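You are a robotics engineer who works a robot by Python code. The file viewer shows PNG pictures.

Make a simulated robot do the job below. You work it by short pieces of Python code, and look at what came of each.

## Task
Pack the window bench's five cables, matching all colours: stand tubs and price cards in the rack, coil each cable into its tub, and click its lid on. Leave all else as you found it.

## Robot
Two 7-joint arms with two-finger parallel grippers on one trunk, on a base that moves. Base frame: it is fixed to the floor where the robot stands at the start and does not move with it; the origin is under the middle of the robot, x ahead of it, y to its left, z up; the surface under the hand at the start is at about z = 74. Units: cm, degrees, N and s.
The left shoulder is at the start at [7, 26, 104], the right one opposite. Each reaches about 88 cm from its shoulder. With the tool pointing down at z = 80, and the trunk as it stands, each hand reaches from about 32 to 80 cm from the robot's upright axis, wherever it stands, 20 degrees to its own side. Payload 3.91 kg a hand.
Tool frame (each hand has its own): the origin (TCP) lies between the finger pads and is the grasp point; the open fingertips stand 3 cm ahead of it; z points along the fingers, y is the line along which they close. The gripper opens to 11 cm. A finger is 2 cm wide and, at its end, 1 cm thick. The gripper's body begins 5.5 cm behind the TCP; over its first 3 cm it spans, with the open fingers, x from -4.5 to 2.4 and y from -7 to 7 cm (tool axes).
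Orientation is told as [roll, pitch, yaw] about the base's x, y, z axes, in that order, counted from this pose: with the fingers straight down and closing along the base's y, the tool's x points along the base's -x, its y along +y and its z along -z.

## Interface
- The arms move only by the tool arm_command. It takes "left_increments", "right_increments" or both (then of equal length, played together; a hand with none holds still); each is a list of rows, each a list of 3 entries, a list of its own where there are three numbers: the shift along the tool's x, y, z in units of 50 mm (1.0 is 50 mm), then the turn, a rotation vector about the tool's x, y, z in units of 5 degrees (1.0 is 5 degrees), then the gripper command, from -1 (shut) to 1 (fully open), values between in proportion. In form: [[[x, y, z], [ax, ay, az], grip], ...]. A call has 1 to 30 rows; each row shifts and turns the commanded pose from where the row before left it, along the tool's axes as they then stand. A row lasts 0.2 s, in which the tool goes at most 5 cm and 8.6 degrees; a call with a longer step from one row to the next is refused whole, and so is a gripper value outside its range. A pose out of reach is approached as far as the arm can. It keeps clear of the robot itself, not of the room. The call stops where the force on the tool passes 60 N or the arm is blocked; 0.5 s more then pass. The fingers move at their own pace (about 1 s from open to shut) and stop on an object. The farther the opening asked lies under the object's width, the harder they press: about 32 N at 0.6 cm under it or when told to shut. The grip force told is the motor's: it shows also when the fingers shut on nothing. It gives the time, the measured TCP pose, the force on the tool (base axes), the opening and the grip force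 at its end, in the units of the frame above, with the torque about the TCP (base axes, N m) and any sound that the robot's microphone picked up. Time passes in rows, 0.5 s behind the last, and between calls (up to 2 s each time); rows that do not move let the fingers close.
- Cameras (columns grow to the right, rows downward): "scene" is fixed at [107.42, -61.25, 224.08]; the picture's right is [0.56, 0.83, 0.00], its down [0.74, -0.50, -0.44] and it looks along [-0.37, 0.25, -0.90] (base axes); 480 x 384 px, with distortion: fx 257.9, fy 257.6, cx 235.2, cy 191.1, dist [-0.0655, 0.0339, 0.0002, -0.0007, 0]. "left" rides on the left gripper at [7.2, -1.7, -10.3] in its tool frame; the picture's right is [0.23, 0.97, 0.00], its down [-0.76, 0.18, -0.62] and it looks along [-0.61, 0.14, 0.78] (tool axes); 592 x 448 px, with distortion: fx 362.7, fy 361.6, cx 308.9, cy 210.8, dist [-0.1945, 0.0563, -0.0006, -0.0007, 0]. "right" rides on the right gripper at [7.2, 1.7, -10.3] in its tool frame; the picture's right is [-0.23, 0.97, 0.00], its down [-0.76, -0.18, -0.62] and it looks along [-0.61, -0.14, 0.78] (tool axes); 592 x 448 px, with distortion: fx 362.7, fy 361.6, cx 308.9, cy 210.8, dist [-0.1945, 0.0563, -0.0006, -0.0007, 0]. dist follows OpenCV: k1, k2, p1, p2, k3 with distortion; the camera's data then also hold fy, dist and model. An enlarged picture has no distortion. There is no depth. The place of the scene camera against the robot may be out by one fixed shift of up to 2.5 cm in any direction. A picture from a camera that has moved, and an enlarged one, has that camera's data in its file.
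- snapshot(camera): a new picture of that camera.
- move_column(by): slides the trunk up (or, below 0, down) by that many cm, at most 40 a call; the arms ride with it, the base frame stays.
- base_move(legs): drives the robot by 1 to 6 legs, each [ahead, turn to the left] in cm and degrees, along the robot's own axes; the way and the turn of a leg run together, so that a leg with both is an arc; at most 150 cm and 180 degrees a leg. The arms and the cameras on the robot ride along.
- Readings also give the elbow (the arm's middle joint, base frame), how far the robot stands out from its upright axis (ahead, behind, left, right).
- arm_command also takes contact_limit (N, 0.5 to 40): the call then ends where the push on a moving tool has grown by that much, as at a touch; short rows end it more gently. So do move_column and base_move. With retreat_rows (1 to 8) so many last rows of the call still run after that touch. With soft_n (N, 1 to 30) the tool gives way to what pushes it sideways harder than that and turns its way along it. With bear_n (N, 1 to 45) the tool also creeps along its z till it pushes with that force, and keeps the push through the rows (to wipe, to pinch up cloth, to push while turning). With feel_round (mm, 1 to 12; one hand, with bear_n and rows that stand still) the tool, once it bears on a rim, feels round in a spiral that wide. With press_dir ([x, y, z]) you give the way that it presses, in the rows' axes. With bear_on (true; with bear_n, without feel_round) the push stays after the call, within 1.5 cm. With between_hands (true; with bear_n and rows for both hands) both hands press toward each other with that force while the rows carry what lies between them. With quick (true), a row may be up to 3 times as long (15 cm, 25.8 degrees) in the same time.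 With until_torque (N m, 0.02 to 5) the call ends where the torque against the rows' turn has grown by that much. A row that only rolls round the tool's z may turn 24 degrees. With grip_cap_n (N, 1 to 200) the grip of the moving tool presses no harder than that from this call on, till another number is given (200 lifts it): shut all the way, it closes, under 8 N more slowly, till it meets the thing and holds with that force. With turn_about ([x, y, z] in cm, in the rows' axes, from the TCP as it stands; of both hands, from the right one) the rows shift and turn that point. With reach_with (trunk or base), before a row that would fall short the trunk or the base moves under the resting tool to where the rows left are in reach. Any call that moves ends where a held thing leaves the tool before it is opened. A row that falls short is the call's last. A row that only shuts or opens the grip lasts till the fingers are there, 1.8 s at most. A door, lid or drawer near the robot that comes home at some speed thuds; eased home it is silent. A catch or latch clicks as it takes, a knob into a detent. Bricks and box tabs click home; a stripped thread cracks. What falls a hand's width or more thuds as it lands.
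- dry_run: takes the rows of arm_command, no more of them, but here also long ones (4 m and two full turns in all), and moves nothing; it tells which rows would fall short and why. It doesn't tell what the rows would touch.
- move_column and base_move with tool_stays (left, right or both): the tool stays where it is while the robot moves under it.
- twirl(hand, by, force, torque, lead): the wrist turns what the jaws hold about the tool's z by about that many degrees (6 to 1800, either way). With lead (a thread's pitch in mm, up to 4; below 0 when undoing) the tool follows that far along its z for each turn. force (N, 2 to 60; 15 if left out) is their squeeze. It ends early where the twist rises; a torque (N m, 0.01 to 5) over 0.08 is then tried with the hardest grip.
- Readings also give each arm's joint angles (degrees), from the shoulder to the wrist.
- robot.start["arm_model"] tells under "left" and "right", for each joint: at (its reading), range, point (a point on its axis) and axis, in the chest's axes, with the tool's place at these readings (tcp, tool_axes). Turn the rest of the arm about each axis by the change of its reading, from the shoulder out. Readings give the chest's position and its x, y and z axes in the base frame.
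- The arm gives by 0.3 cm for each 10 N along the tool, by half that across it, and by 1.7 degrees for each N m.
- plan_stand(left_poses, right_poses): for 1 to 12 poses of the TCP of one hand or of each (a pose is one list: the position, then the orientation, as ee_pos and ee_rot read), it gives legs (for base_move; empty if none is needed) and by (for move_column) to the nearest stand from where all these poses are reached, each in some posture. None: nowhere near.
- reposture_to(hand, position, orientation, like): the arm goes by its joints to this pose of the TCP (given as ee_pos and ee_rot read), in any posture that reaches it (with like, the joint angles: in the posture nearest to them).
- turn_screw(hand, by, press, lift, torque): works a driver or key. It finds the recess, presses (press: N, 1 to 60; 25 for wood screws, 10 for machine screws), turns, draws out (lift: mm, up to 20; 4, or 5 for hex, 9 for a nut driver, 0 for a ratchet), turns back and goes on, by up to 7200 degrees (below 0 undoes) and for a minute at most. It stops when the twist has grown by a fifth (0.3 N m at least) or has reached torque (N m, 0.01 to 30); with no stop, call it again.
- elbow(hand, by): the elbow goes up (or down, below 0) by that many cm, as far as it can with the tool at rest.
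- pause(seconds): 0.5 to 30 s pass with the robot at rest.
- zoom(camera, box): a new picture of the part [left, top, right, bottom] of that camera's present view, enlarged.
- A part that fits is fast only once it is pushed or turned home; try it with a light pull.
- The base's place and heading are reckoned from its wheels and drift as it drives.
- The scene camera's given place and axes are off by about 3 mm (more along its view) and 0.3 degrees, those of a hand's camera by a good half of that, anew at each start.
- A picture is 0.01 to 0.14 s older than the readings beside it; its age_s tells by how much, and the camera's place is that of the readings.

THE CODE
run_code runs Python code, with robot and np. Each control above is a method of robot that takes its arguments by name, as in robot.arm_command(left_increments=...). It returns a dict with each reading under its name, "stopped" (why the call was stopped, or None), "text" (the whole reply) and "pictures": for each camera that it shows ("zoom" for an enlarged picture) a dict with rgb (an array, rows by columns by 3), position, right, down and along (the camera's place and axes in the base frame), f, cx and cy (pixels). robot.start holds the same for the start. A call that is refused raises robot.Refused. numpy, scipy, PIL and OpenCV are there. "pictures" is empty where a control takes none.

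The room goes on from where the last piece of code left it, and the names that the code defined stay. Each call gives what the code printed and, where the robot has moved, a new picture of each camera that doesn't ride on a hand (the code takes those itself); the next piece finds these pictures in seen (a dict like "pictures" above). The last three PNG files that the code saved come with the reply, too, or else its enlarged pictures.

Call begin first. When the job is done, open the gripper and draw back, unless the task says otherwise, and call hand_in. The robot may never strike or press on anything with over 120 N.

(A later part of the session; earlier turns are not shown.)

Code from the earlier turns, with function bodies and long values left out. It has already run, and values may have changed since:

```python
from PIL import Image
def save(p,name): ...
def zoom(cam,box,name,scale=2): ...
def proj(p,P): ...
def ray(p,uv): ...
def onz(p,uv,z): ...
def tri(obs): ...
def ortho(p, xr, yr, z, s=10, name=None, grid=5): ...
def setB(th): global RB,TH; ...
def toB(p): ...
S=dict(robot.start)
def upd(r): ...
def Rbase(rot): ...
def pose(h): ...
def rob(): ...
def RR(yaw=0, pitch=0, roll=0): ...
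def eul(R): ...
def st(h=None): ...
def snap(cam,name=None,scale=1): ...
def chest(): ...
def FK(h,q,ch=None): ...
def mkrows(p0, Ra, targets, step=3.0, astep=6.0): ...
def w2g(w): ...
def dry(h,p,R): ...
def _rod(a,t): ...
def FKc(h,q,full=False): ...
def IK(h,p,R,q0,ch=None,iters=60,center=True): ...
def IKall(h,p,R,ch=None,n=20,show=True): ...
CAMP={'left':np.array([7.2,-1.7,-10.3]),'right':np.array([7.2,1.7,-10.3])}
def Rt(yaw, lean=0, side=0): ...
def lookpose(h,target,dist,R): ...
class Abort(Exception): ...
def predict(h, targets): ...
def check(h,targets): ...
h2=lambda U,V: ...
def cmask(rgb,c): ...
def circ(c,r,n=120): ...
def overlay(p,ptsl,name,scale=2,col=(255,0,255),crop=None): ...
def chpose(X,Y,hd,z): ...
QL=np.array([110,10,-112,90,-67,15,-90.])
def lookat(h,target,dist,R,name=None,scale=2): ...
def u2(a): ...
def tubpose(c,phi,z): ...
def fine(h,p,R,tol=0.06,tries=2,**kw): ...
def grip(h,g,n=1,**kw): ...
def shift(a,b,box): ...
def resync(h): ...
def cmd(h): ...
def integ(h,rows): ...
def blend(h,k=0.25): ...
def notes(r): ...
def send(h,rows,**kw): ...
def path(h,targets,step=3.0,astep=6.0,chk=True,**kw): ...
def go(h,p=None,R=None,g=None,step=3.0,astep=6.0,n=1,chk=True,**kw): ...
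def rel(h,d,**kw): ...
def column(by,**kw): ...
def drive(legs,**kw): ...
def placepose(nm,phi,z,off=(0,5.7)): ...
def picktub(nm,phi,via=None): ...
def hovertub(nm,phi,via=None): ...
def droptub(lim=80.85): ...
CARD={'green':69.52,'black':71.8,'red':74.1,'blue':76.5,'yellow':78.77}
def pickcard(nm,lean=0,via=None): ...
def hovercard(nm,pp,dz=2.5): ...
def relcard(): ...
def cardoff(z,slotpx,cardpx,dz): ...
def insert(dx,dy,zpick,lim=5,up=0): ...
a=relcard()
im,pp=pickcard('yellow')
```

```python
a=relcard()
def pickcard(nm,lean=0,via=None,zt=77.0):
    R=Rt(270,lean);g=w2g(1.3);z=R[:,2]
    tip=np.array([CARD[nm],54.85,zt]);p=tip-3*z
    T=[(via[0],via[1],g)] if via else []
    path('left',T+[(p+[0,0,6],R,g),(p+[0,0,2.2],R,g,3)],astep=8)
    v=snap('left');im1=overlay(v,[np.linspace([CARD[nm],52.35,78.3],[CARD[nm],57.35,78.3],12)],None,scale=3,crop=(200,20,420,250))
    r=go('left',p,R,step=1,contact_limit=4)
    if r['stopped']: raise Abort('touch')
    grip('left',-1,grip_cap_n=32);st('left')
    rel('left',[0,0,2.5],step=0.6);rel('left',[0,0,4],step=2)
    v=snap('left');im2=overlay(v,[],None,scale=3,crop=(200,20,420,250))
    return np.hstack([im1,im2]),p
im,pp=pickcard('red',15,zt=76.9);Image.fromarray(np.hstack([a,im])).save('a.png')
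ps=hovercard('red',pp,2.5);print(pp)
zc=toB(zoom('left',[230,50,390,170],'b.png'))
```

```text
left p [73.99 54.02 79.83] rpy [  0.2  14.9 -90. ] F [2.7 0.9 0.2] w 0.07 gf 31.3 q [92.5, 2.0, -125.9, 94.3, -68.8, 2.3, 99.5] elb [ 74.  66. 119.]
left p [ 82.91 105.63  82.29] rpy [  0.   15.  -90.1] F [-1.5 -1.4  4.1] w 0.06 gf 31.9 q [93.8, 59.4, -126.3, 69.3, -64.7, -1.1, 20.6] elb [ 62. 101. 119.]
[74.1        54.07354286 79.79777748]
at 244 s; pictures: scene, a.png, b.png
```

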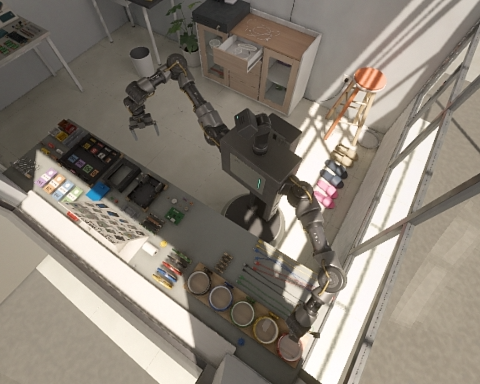

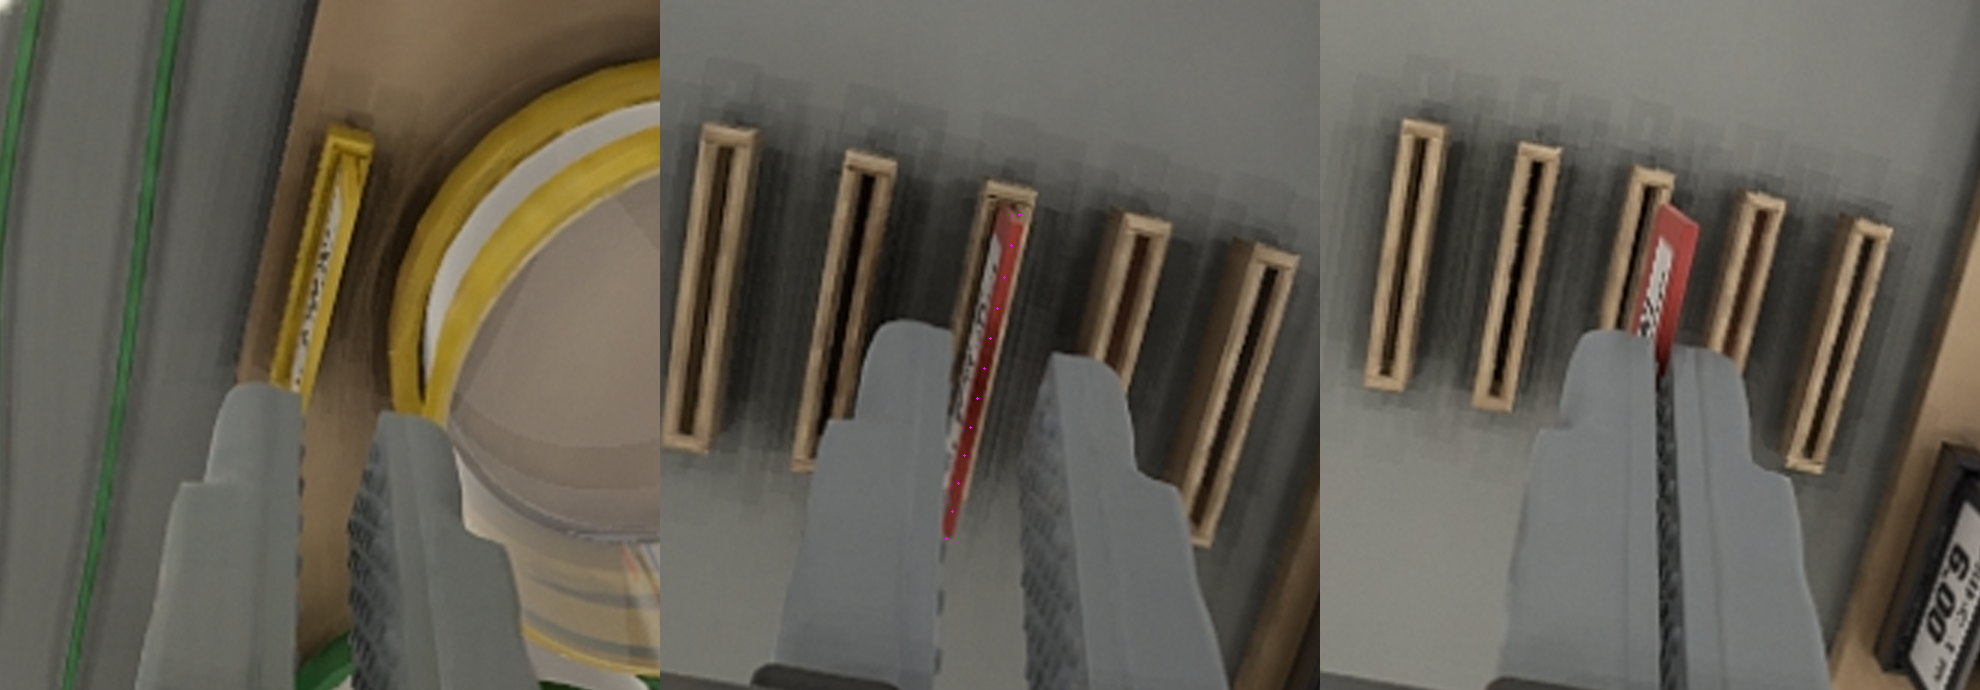

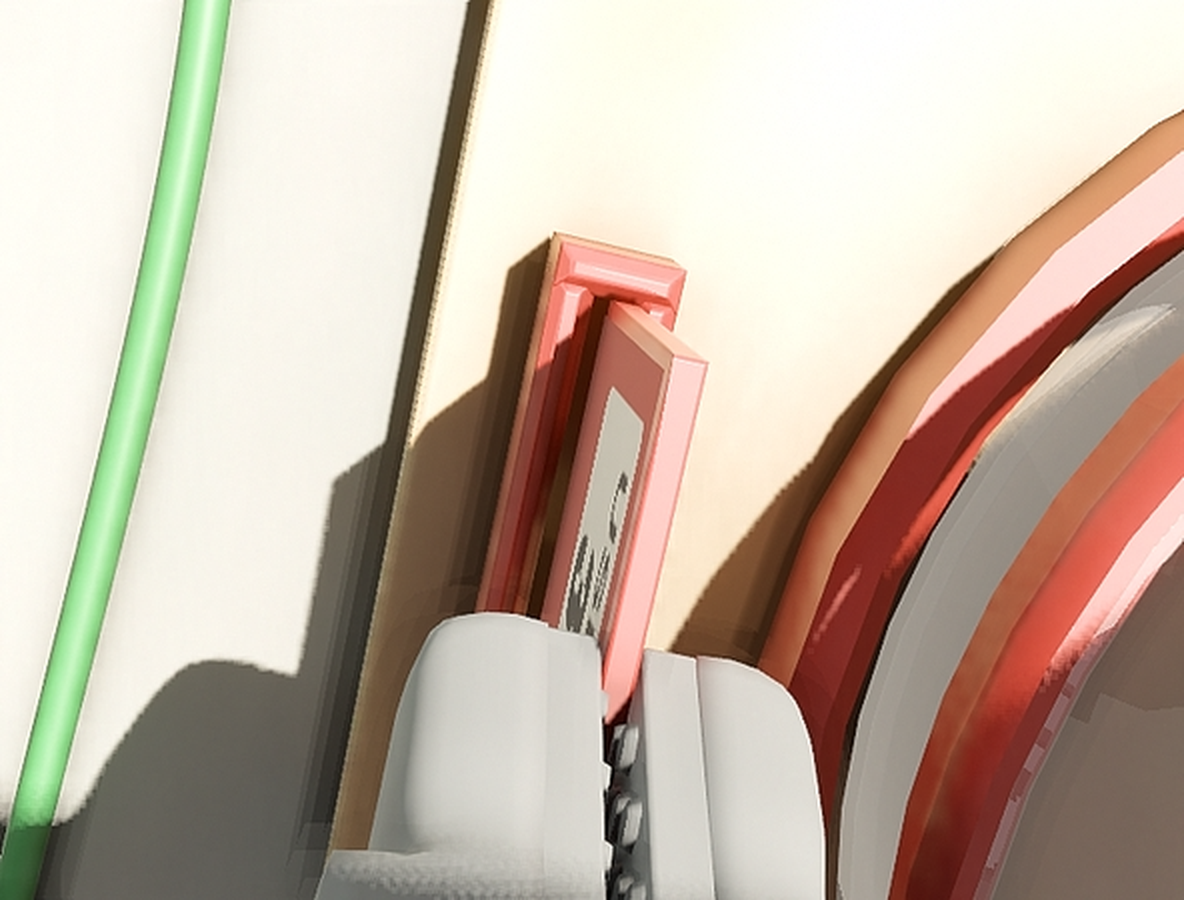

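```python
rel('left',[0,0,0.3],n=2);st('left')
insert(-0.09,-0.08,80.35)
```

```text
left p [ 82.98 105.68  82.54] rpy [  0.   14.7 -90.2] F [-0.5 -0.1  0.5] w 0.06 gf 31.5 q [94.1, 59.5, -126.2, 69.1, -64.9, -0.8, 20.3] elb [ 62. 101. 119.]
  >> stopped in row 3 (left hand): the force on the tool changed by as much as was asked; the commanded pose now lies on the row's line, as far along as the tool got
  STOPPED stopped in row 3 (left hand): the force on the tool changed by as much as was asked; the commanded pose now lies on the row's line, as far along as the tool got
left p [ 82.9  105.41  82.36] rpy [  0.   14.8 -90.2] F [-0.8 -0.3  0.5] w 0.06 gf 31.4 q [92.1, 60.0, -122.8, 69.0, -66.1, -2.4, 19.6] elb [ 62. 101. 119.]
above pick 2.010000000000005
Traceback (most recent call last):
  File "code44", line 3, in <module>
    insert(-0.09,-0.08,80.35)
    ~~~~~~^^^^^^^^^^^^^^^^^^^
  File "code40", line 8, in insert
    if z-zpick>1.15: raise Abort('card high')
                     ^^^^^^^^^^^^^^^^^^^^^^^^
Abort: card high
at 247 s; pictures: scene, c.png
```

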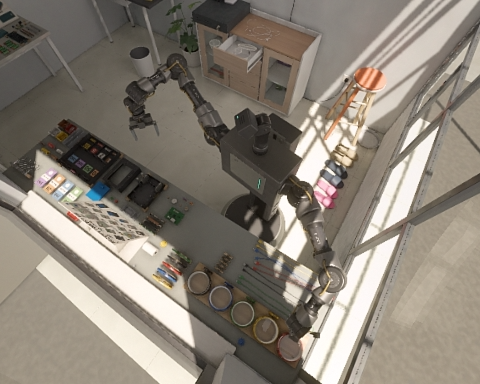

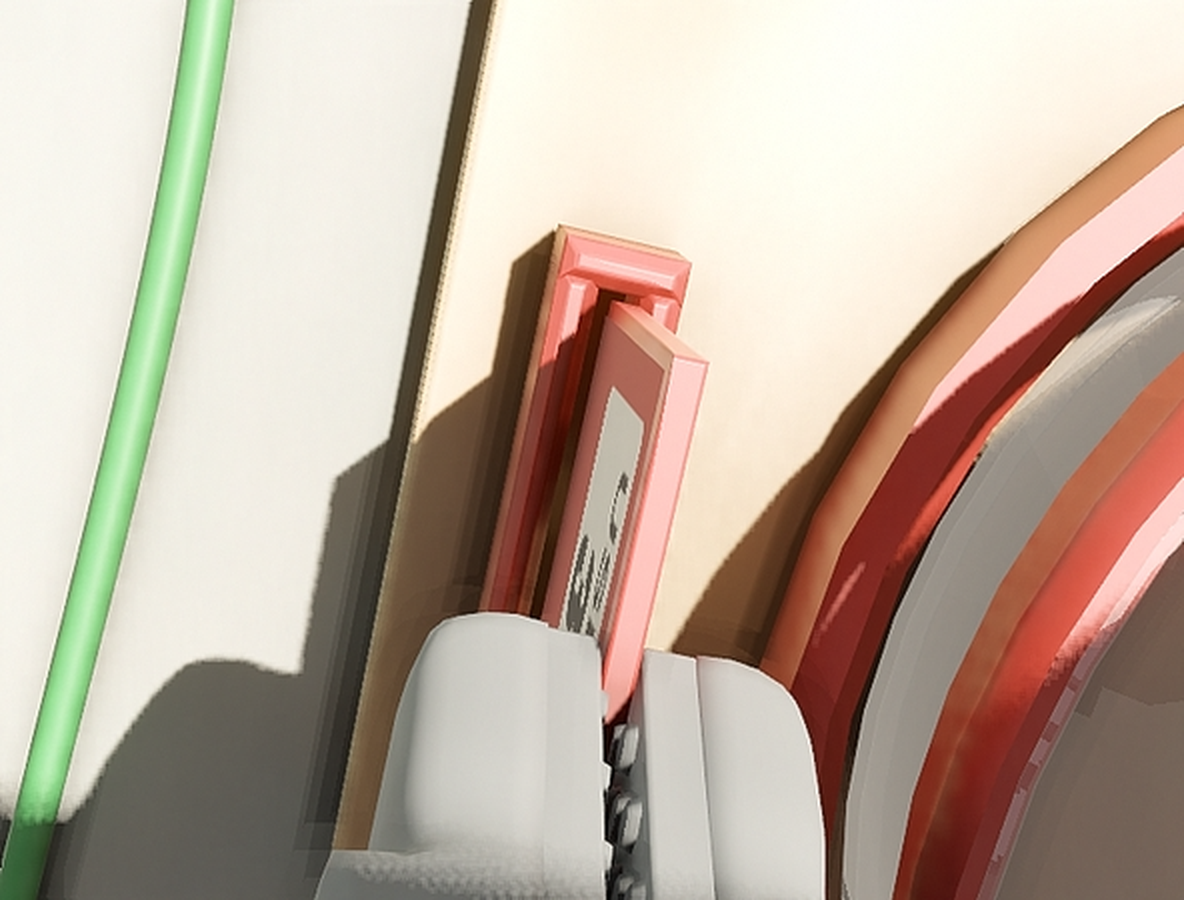

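```python
rel('left',[-0.1,0,0.2],n=2);zoom('left',[230,50,390,170],'a.png')
insert(0,0,80.35,lim=6)
```

```text
>> stopped in row 8 (left hand): the force on the tool changed by as much as was asked; the commanded pose now lies on the row's line, as far along as the tool got
  STOPPED stopped in row 8 (left hand): the force on the tool changed by as much as was asked; the commanded pose now lies on the row's line, as far along as the tool got
left p [ 83.02 105.57  81.38] rpy [ -0.1  14.8 -90.3] F [-0.8 -0.   0.2] w 0.07 gf 32.3 q [90.3, 59.4, -122.5, 67.7, -64.9, -2.2, 19.3] elb [ 62. 101. 118.]
above pick 1.0300000000000011
at 250 s; pictures: scene, a.png, c.png
```

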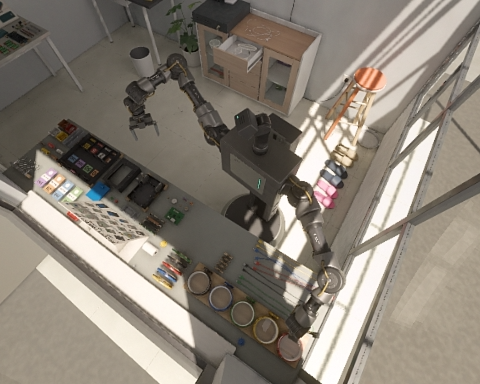

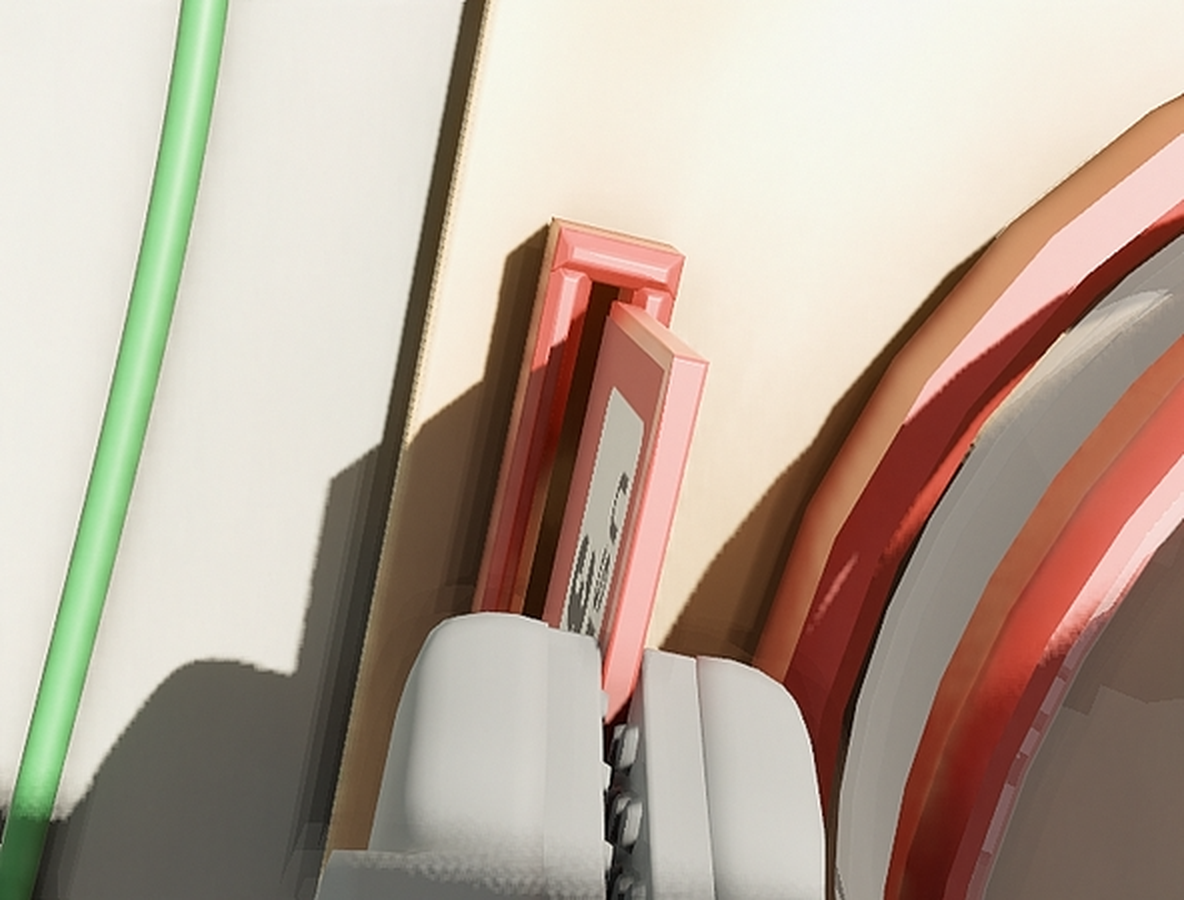

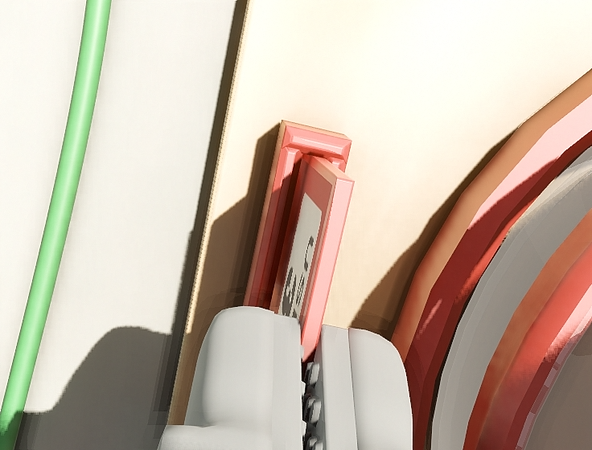

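```python
a=relcard()
path('left',[([82,92,92],Rt(250,15),1.0),([74,78,92],Rt(180,55),1.0)]);st('left')
v=snap('left','a.png',2)
x1=lookat('left',[76,72,74],36,Rt(180,25));st('left')
ortho(x1,(50,88),(50,104),73.8,s=24,name='b.png',grid=2);
```

```text
Traceback (most recent call last):
  File "code46", line 3, in <module>
    path('left',[([82,92,92],Rt(250,15),1.0),([74,78,92],Rt(180,55),1.0)]);st('left')
    ~~~~^^^^^^^^^^^^^^^^^^^^^^^^^^^^^^^^^^^^^^^^^^^^^^^^^^^^^^^^^^^^^^^^^^
  File "code25", line 36, in path
    if chk: check(h,targets)
            ~~~~~^^^^^^^^^^^
  File "code11", line 20, in check
    if 'every row is in reach' not in t: raise Abort(t)
                                         ^^^^^^^^^^^^^^
Abort: left hand would fall short: row 12, 13 (row 12: joint 3, 4, 5 at its end (1 is at the shoulder); short by 1.3 cm and 6.0 degrees; another posture of the arm reaches the last pose; with reach_with the robot looks for a place from which the rows are in reach)
at 252 s; pictures: scene
```

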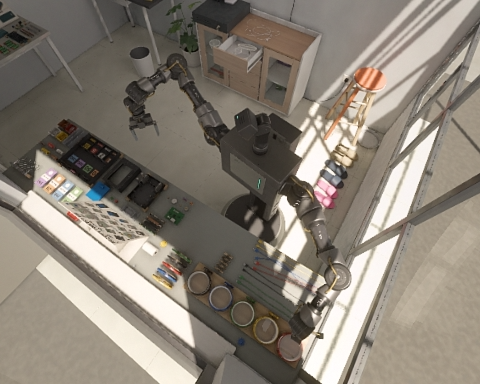

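```python
path('left',[([82,92,92],Rt(250,15),1.0),([82,78,98],Rt(180,28),1.0)]);st('left')
v=snap('left','a.png',2)
x1=lookat('left',[74,70,74],38,Rt(180,12));st('left')
ortho(x1,(50,88),(50,104),73.8,s=24,name='b.png',grid=2);
zoom('scene',[180,250,315,370],'c.png');
```

```text
left p [81.94 77.84 97.93] rpy [ -0.2  27.9 180. ] F [-0.2 -0.7  0.2] w 11.0 gf 0.0 q [113.1, 56.2, -117.1, 125.1, -69.4, -21.0, -16.0] elb [ 63.  99. 127.]
left p [76.03 71.74 99.67] rpy [1.000e-01 1.230e+01 1.799e+02] F [ 0.5 -0.1  0.3] w 11.0 gf 0.0 q [119.5, 45.1, -117.8, 128.9, -72.2, -0.1, -1.0] elb [ 65.  94. 132.]
at 257 s; pictures: scene, a.png, b.png, c.png
```

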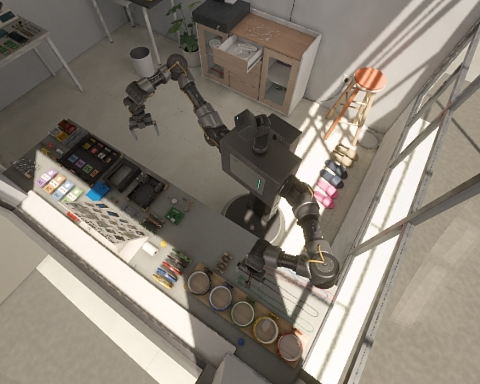

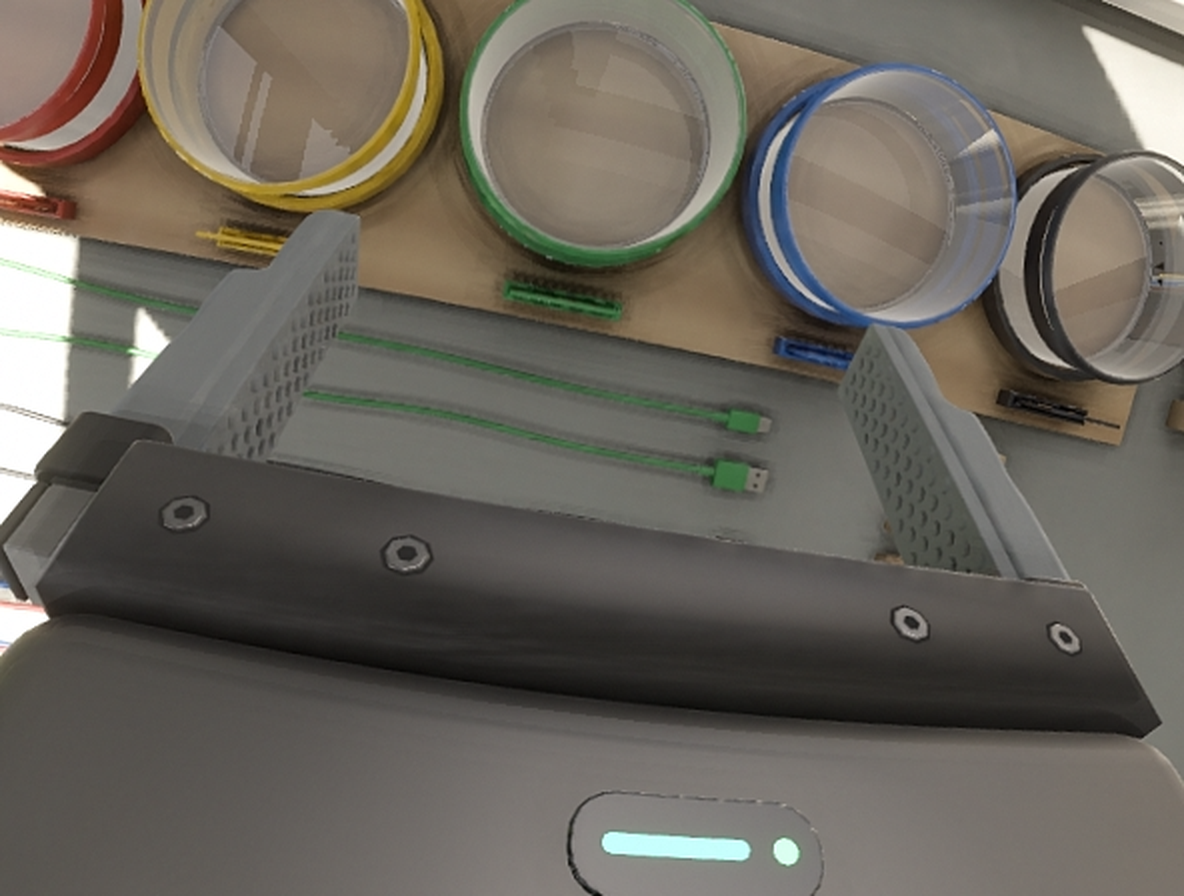

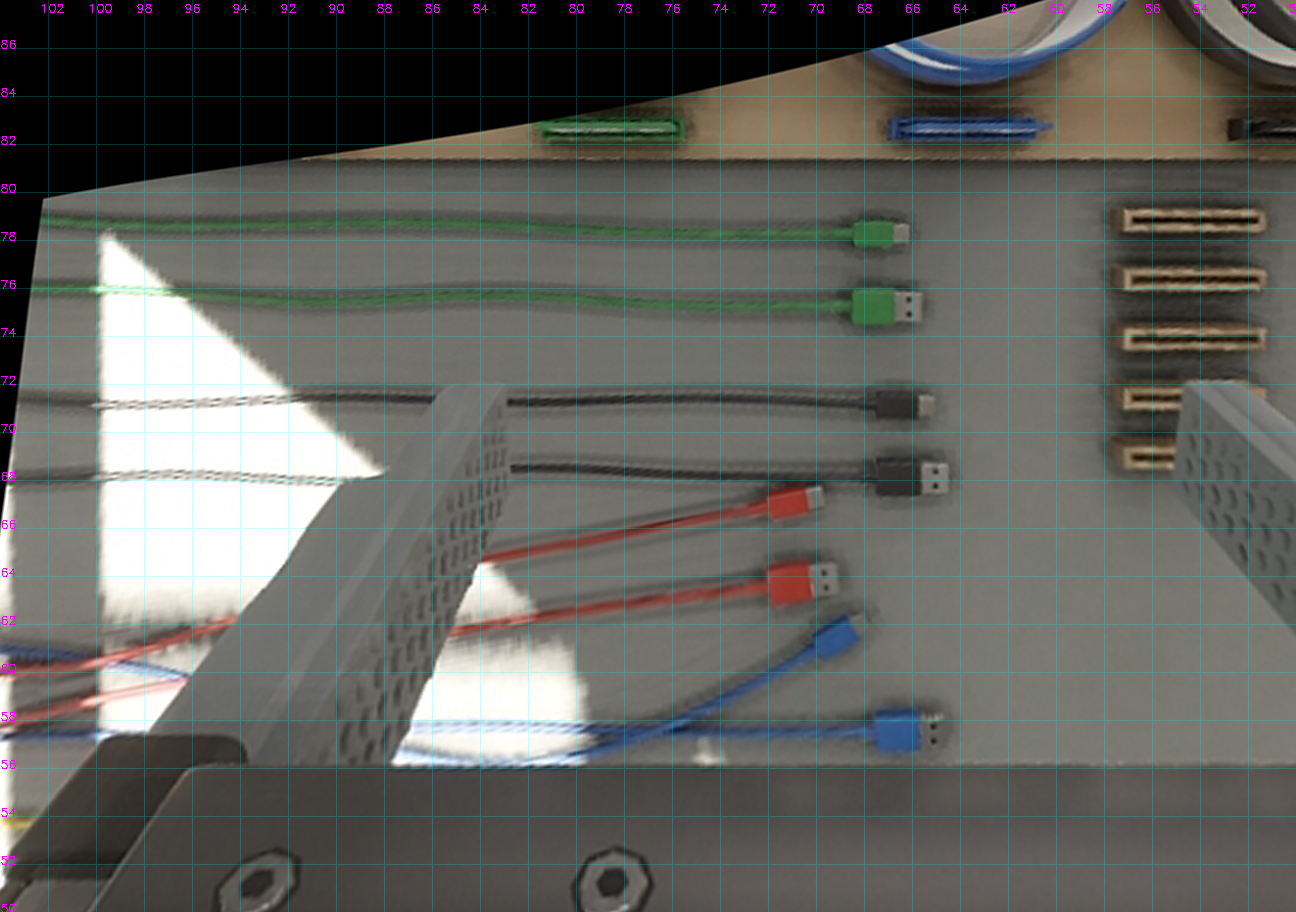

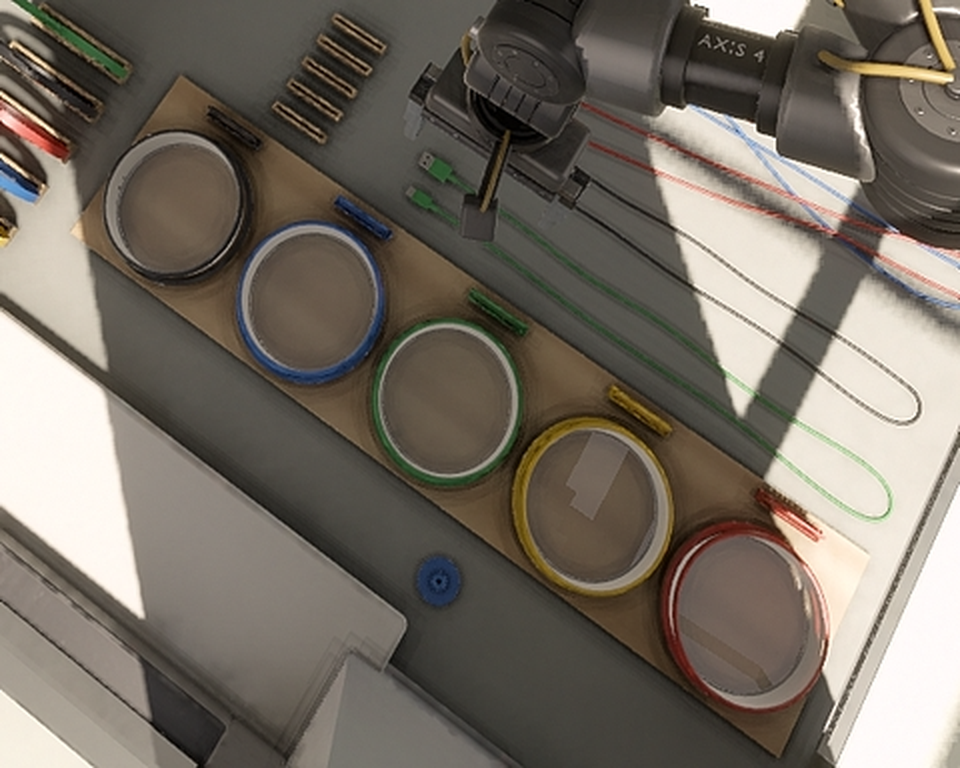

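```python
def scan(xy,base,prof,q0,yaw=180):
    q=np.array(q0,float);out=[]
    for z,cz,lean in prof:
        ch=chpose(base[0],base[1],base[2],cz)
        q,e,m=IK('left',[xy[0],xy[1],z],Rt(yaw,lean),q,ch,iters=40)
        print(z,cz,lean,np.round(q),'err',round(e,1),'m',round(m),np.round(FK('left',q,ch)[2][3]))
b=rob()
q0=QL.copy();q0[6]=0
print('A');scan((90.85,78.4),b,[(80,120,0),(90,125,0),(100,135,0),(110,143,0),(120,143,5),(130,143,15),(140,143,30),(150,143,45),(160,143,60),(170,143,75),(183,143,90)],q0)
print('B');scan((90.85,78.4),b,[(80,120,0),(90,125,0),(100,135,0),(110,143,0),(120,143,0),(130,143,0),(140,143,0),(150,143,0),(160,143,10),(170,143,30),(183,143,45)],q0)
for z,l in[(183,90),(183,60),(160,60),(140,60),(140,30)]:
    print(z,l);IKall('left',[90.85,78.4,z],Rt(180,l),chpose(b[0],b[1],b[2],143),n=14)
```

```text
A
80 120 0 [  83.   36. -107.   63.  -68.    4.  -53.] err 0.0 m 16 [ 71.  88. 115.]
90 125 0 [  90.   38. -111.   69.  -70.    8.  -49.] err 0.0 m 14 [ 71.  89. 124.]
100 135 0 [  90.   38. -111.   69.  -70.    8.  -49.] err 0.0 m 14 [ 71.  89. 134.]
110 143 0 [  93.   38. -113.   71.  -71.    9.  -48.] err 0.0 m 13 [ 71.  89. 144.]
120 143 5 [ 108.   41. -117.   82.  -73.   12.  -41.] err 0.0 m 11 [ 69.  91. 151.]
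130 143 15 [ 121.   44. -118.   91.  -74.   10.  -36.] err 0.0 m 10 [ 66.  93. 157.]
140 143 30 [ 132.   47. -116.   99.  -76.    3.  -32.] err 0.0 m 8 [ 62.  95. 160.]
150 143 45 [ 140.   49. -112.  102.  -77.   -4.  -31.] err 0.0 m 7 [ 58.  97. 163.]
160 143 60 [ 145.   49. -106.  101.  -77.  -11.  -34.] err 0.0 m 7 [ 56.  97. 165.]
170 143 75 [146.  48. -98.  96. -76. -20. -40.] err 0.0 m 8 [ 56.  97. 166.]
183 143 90 [143.  44. -81.  80. -72. -30. -58.] err 0.0 m 12 [ 57.  94. 167.]
B
80 120 0 [  83.   36. -107.   63.  -68.    4.  -53.] err 0.0 m 16 [ 71.  88. 115.]
90 125 0 [  90.   38. -111.   69.  -70.    8.  -49.] err 0.0 m 14 [ 71.  89. 124.]
100 135 0 [  90.   38. -111.   69.  -70.    8.  -49.] err 0.0 m 14 [ 71.  89. 134.]
110 143 0 [  93.   38. -113.   71.  -71.    9.  -48.] err 0.0 m 13 [ 71.  89. 144.]
120 143 0 [ 108.   37. -121.   76.  -74.   19.  -45.] err 0.0 m 10 [ 70.  89. 151.]
130 143 0 [ 121.   33. -129.   74.  -78.   30.  -47.] err 0.0 m 6 [ 68.  87. 158.]
140 143 0 [ 132.   25. -141.   65.  -81.   46.  -56.] err 0.0 m 3 [ 66.  83. 165.]
150 143 0 [ 143.   10. -147.   56.  -77.   77.  -68.] err 23.6 m 0 [ 62.  74. 171.]
160 143 10 [ 155.    7. -147.   58.  -64.   82.  -60.] err 31.9 m 0 [ 55.  73. 176.]
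170 143 30 [ 156.    9. -147.   43.  -72.   70.  -63.] err 20.0 m 0 [ 55.  74. 176.]
183 143 45 [ 165.    6. -147.   36.  -44.   80.  -43.] err 33.2 m 0 [ 49.  73. 179.]
183 90
    [ 104.   15.  -13.   83.   58. -100.  132.] marg 15 elbow [ 72.  77. 155.]
    [ 106.    5.   26.   82.  -63. -101. -144.] marg 14 elbow [ 72.  73. 156.]
    [143.  44. -81.  80. -72. -30. -58.] marg 12 elbow [ 57.  94. 167.]
    [-19. 139.  63.  84. -55. -16. -46.] marg 8 elbow [ 51.  94. 171.]
    [141. -21.  78.  80.  71. -29.  42.] marg 2 elbow [ 57.  59. 172.]
183 60
    [156.   0. 117.  36.  74.  31.  54.] marg 10 elbow [ 53.  74. 177.]
    [ 156.   15. -127.   30.  -79.   27.  -71.] marg 5 elbow [ 54.  78. 176.]
160 60
    [-20. 137.  47. 103. -60.  -4. -29.] marg 10 elbow [ 52.  95. 170.]
    [ 145.   49. -106.  101.  -77.  -11.  -34.] marg 7 elbow [ 56.  97. 165.]
    [146. -22. 107. 102.  65.  -6.  16.] marg 1 elbow [ 56.  58. 172.]
140 60
    [-35. 130.  37. 122. -47. -32. -22.] marg 17 elbow [ 57.  98. 163.]
    [ 120.   60. -102.  121.  -71.  -36.  -26.] marg 13 elbow [ 60. 101. 153.]
    [137. -16. 129. 122.  50. -33.  -2.] marg 7 elbow [ 62.  61. 169.]
    [  48.   28.  -14.  122.   48. -113.  158.] marg 2 elbow [ 66.  86. 123.]
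140 30
    [ 132.   47. -116.   99.  -76.    3.  -32.] marg 8 elbow [ 62.  95. 160.]
    [-36. 139.  40. 102. -58.   9. -27.] marg 8 elbow [ 59.  93. 166.]
    [132. -18. 116. 101.  62.   8.  14.] marg 5 elbow [ 63.  60. 167.]
at 257 s; pictures: none, as the robot has not moved
```

```python
def aim(h,cam,target):
    # tool pose (camera on top) that puts the camera at cam, with target in the clear part of the picture
    d=np.array(target,float)-cam;hd=np.degrees(np.arctan2(d[1],d[0]));dep=np.degrees(np.arctan2(-d[2],np.hypot(d[0],d[1])))
    R=Rt(180+hd+(5 if h=='right' else -5),90-dep+22)
    return np.array(cam,float)-R@CAMP[h],R
for cz in (119,143):
  for cam in ([62,28,112],[70,25,118],[72,22,125]):
    p,R=aim('right',np.array(cam),[91,78,82]);print(cz,cam,np.round(p),np.round(eul(R)));IKall('right',p,R,chpose(b[0],b[1],b[2],cz),n=14)
st()
```

```text
119 [62, 28, 112] [ 65.  37. 104.] [   0.   85. -115.]
    [  49.   50.  -68.  139.  -12.  -14. -114.] marg 5 elbow [ 45.  -8. 102.]
    [  30.   39.  -36.  139.  -38.  -13. -112.] marg 5 elbow [43. -3. 94.]
119 [70, 25, 118] [ 71.  34. 109.] [  -0.   80. -107.]
    [  54.   45.  -45.  125.  -40.    7. -103.] marg 19 elbow [ 49.  -7. 104.]
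    [  72.   52.  -76.  125.  -18.    8. -100.] marg 19 elbow [ 49. -10. 112.]
119 [72, 22, 125] [ 72.  30. 116.] [   0.   76. -104.]
    [ 70.  50. -51. 119. -41.  19. -95.] marg 25 elbow [ 50.  -9. 112.]
143 [62, 28, 112] [ 65.  37. 104.] [   0.   85. -115.]
    [  29.   42.  -81.  106.    4.   12. -143.] marg 29 elbow [ 40.  -4. 117.]
143 [70, 25, 118] [ 71.  34. 109.] [  -0.   80. -107.]
    [  43.   44.  -75.  103.  -14.   19. -134.] marg 38 elbow [ 45.  -5. 122.]
143 [72, 22, 125] [ 72.  30. 116.] [   0.   76. -104.]
    [  47.   48.  -64.  106.  -29.   20. -128.] marg 38 elbow [ 46.  -7. 125.]
left p [76.03 71.74 99.67] rpy [1.000e-01 1.230e+01 1.799e+02] F [ 0.5 -0.1  0.3] w 11.0 gf 0.0 q [119.5, 45.1, -117.8, 128.9, -72.2, -0.1, -1.0] elb [ 65.  94. 132.]
right p [ 45.35 -14.62 112.76] rpy [  0.2 -15.   49. ] F [-0.8  0.3  0.6] w 11.02 gf 0.0 q [25.3, 125.4, -26.3, 109.0, -69.7, 42.2, 45.4] elb [ 18.  -9. 139.]
robot [25.75 48.24 -8.5 ] chest z 119.01 t 256.8
at 257 s; pictures: none, as the robot has not moved
```

```python
def sweep(h,q1,n=10):
    q0=np.array(S[h+'_joint angles'])
    for t in np.linspace(0,1,n+1):
        P,R,pts=FK(h,q0+(np.array(q1)-q0)*t);print(round(t,1),np.round(P),'elbow',np.round(pts[3]))
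def repose(h,p,R,like=None):
    kw={} if like is None else {'like':[float(x) for x in like]}
    r=upd(robot.reposture_to(hand=h,position=[float(x) for x in RB@np.array(p,float)],orientation=[float(x) for x in eul(RB@R)],**kw));notes(r);resync(h);st(h);return r
p,R=aim('right',np.array([70,24,120]),[91,78,82])
q,e,m=IK('right',p,R,[54,45,-45,125,-40,7,-103]);print(q,e);sweep('right',q,6)
repose('right',p,R,q)
snap('right','a.png',2);
```

```text
[ 60.70069016  49.25156166 -51.64053823 124.9270461  -35.72873948
   9.77630688 -99.02512048] 1.6852000649168165e-14
0.0 [ 45. -15. 113.] elbow [ 18.  -9. 139.]
0.2 [ 50. -11. 107.] elbow [ 19. -13. 132.]
0.3 [ 57.  -6. 103.] elbow [ 22. -16. 124.]
0.5 [ 63.   2. 101.] elbow [ 28. -16. 118.]
0.7 [ 68.  12. 102.] elbow [ 34. -16. 113.]
0.8 [ 71.  22. 106.] elbow [ 41. -13. 109.]
1.0 [ 71.  33. 111.] elbow [ 49.  -9. 108.]
right p [ 70.9   32.82 110.89] rpy [  -0.4   78.7 -106.5] F [-1.   0.3 -0.7] w 11.02 gf 0.0 q [75.4, 53.9, -74.5, 125.3, -20.4, 10.4, -97.1] elb [ 48. -11. 114.]
at 260 s; pictures: scene, a.png
```

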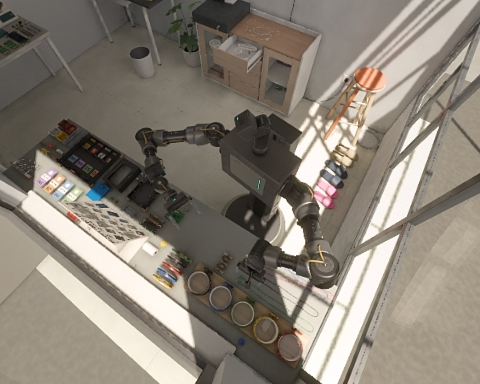

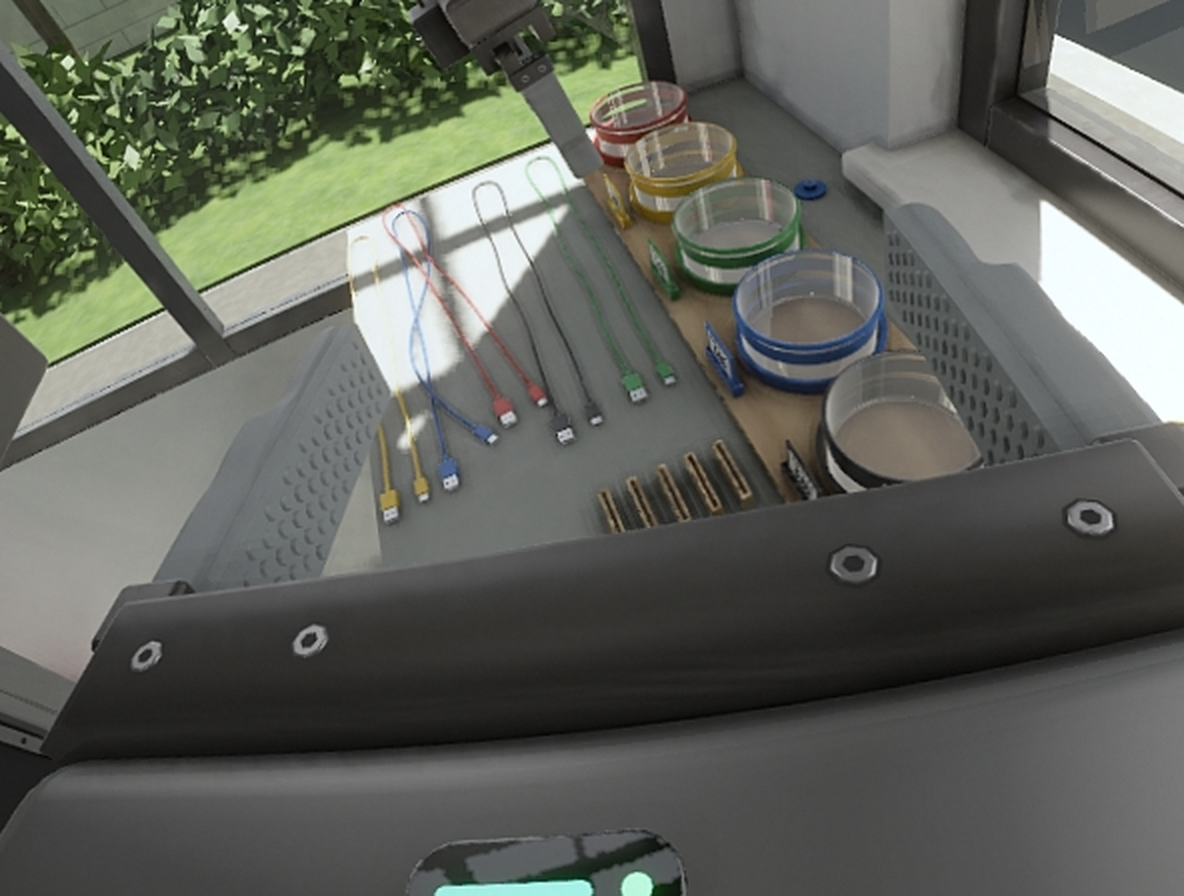

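```python
def zr(P,w,name=None,scale=1,cam='right',v=None):
    # zoom of a camera around a 3D point, w px wide
    v=v or snap(cam);u=proj(v,P)[0];W,H=(592,448) if cam!='scene' else (480,384)
    hh=w*H/W;l=float(np.clip(u[0]-w/2,0,W-w));t=float(np.clip(u[1]-hh/2,0,H-hh))
    p=toB(robot.zoom(camera=cam,box=[l,t,l+w,t+hh])['pictures']['zoom'])
    if name:
        im=Image.fromarray(p['rgb']);im.resize((int(im.width*scale),int(im.height*scale)),Image.LANCZOS).save(name)
    return p
g=w2g(2.6)
path('left',[([75.25,67.5,88],RR(120),g),([75.25,67.5,80],RR(90),g,4)]);st('left')
v=snap('left');ortho(v,(68,82),(60,76),74.2,s=40,name='a.png',grid=1);
```

```text
left p [75.28 67.44 80.05] rpy [ 0.4 -0.3 90. ] F [ 0.1 -0.4 -0.4] w 2.61 gf 0.0 q [94.0, 33.5, -124.9, 109.4, -58.0, -6.8, -98.8] elb [ 72.  87. 119.]
at 264 s; pictures: scene, a.png
```

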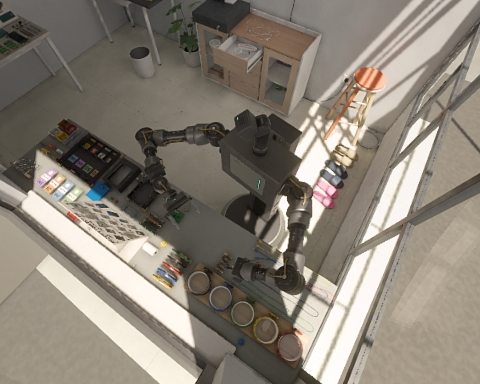

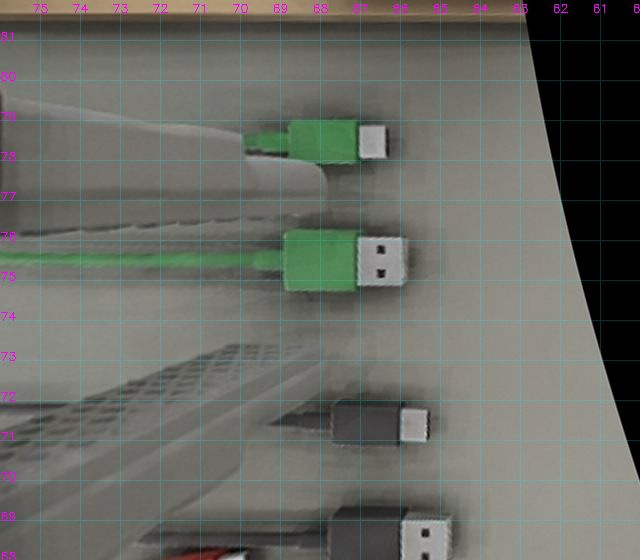

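```python
go('left',[75.4,67.8,77.6],RR(90),g=w2g(2.4),step=1)
go('left',[75.4,67.8,76.0],RR(90),step=0.2,contact_limit=3);st('left')
zt=pose('left')[0][2]
rel('left',[0,0,0.08]);grip('left',-1,grip_cap_n=25);st('left')
rel('left',[0,1,6],step=1.5);rel('left',[0,2,6],step=1.5);st('left')
snap('left','a.png',2);zr([75,78,80],260,'b.png',2);
```

```text
>> stopped in row 5 (left hand): the force on the tool changed by as much as was asked; the commanded pose now lies on the row's line, as far along as the tool got
  STOPPED stopped in row 5 (left hand): the force on the tool changed by as much as was asked; the commanded pose now lies on the row's line, as far along as the tool got
left p [75.29 67.77 76.99] rpy [ 0.   0.2 90. ] F [ 1.4 -1.4 -0.4] w 2.41 gf 0.0 q [90.1, 33.4, -125.6, 106.2, -55.4, -9.1, -101.7] elb [ 72.  87. 117.]
left p [75.36 67.75 76.97] rpy [-0.1  0.1 89.9] F [-0.5  0.5  0.4] w 1.38 gf 23.3 q [90.2, 33.2, -125.5, 106.5, -55.7, -9.5, -101.3] elb [ 72.  87. 117.]
left p [75.29 70.73 89.01] rpy [-0.1  0.1 89.9] F [-0.6 -0.6 -0.4] w 1.38 gf 23.1 q [105.3, 40.9, -122.6, 117.9, -64.9, -0.2, -97.9] elb [ 69.  91. 126.]
at 271 s; pictures: scene, a.png, b.png
```

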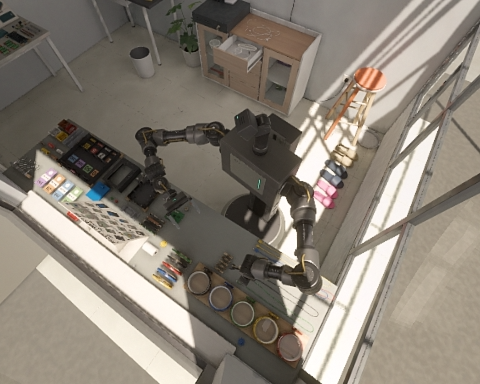

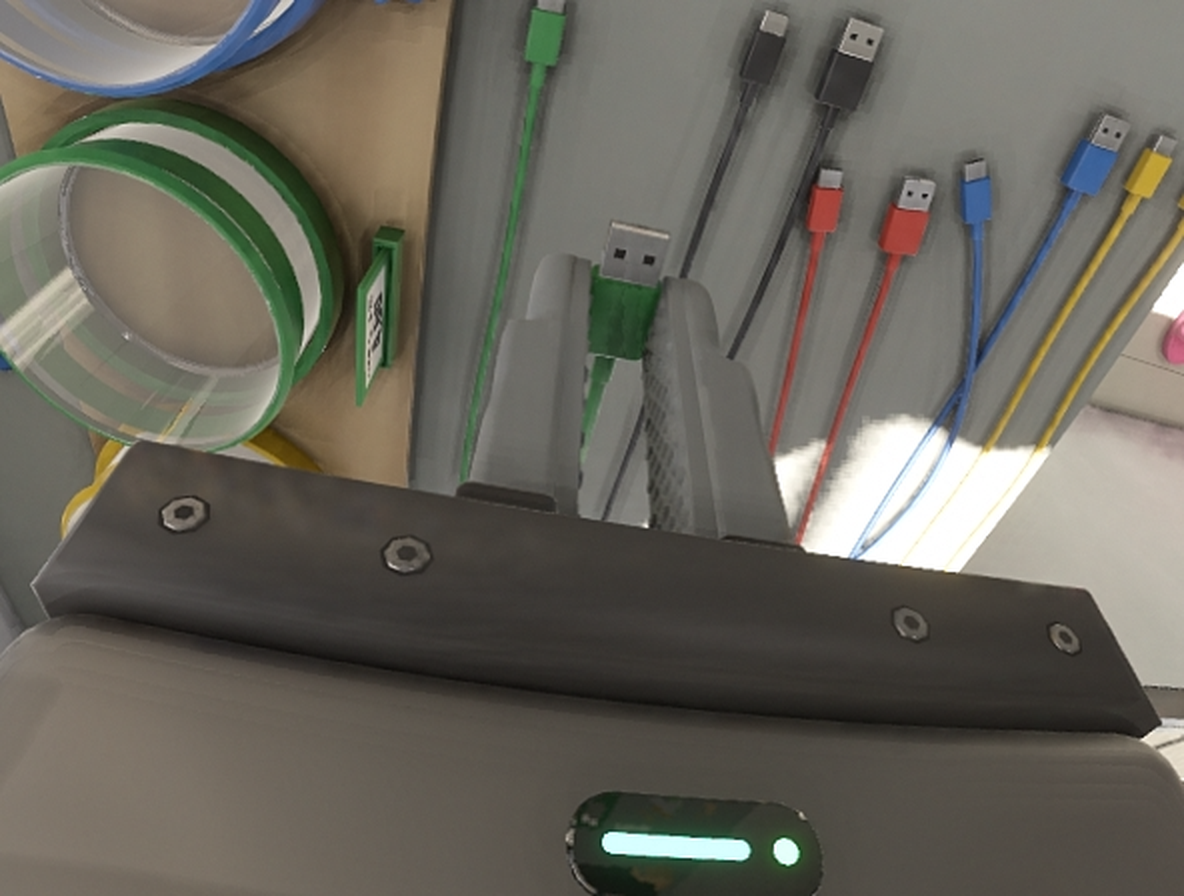

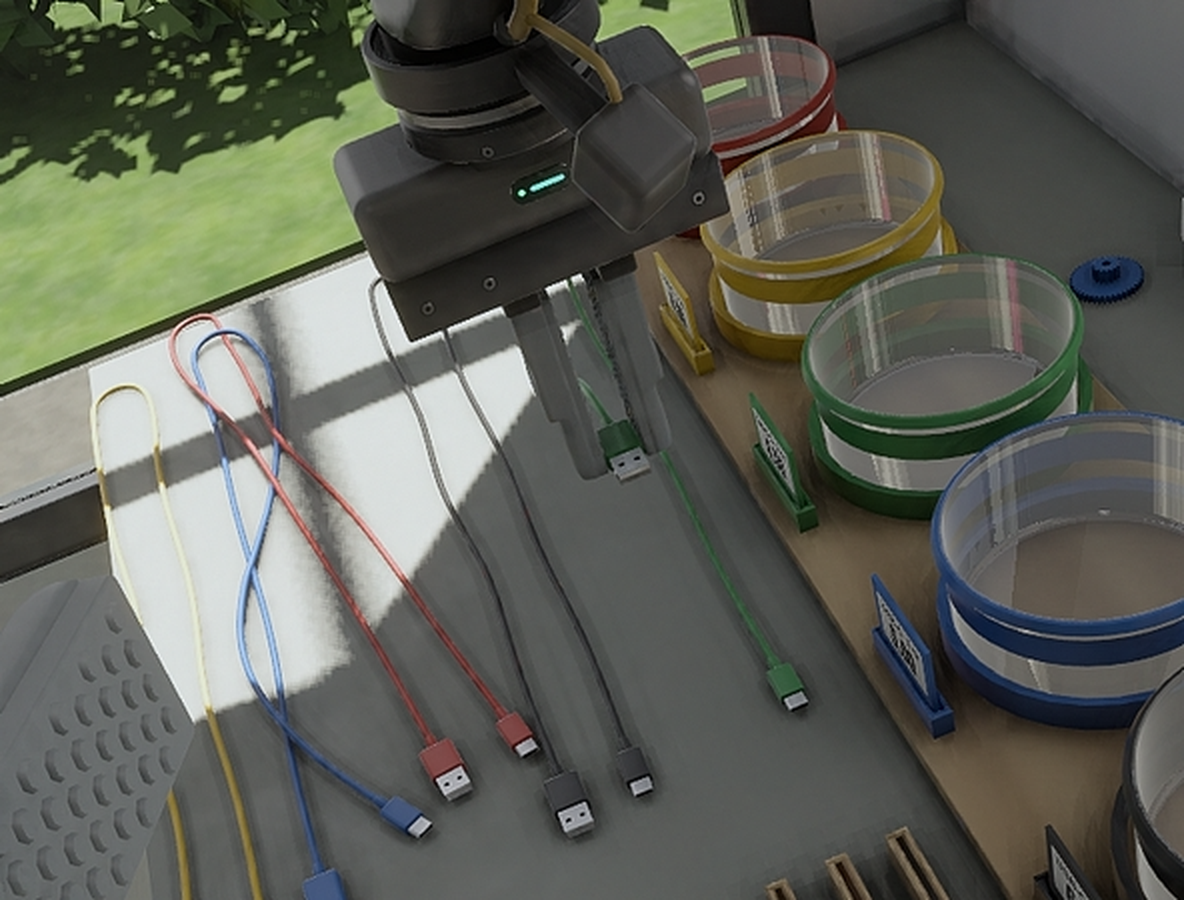

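```python
go('left',[77,76,92],RR(120),step=2)
column(23.5,tool_stays='right');st()
T=[([78,82,125],Rt(150,12),-1),([78,82,135],Rt(170,28),-1)]
print(predict('left',T))
path('left',T,step=2);st('left')
snap('right','a.png',2);
```

```text
left p [ 76.97  75.88 115.51] rpy [ -0.4  -0.2 120.1] F [-0.  -0.6 -0.6] w 1.38 gf 22.9 q [110.6, 47.8, -122.7, 115.3, -69.1, 4.9, -76.8] elb [ 66.  95. 150.]
right p [ 70.89  32.77 110.94] rpy [  -1.3   78.7 -107.6] F [ 0.7 -0.2 -0.2] w 11.02 gf 0.0 q [51.8, 47.7, -86.0, 106.3, -7.8, 18.4, -127.8] elb [ 47.  -7. 125.]
robot [25.75 48.24 -8.5 ] chest z 142.33 t 276.4
(array([ 136.44143175,   66.47059955, -111.19760693,  128.27807361,
        -81.56517002,    3.47544595,  -30.71812533]), np.float64(104.28190548545714), np.float64(2.434829982436895), np.float64(2.220446049250313e-14))
left p [ 78.15  82.17 135.06] rpy [  0.   27.8 170. ] F [-0.5 -0.4  0.6] w 1.38 gf 23.2 q [143.3, 65.4, -121.3, 127.8, -76.9, 3.8, -31.5] elb [ 53. 104. 156.]
at 280 s; pictures: scene, a.png
```

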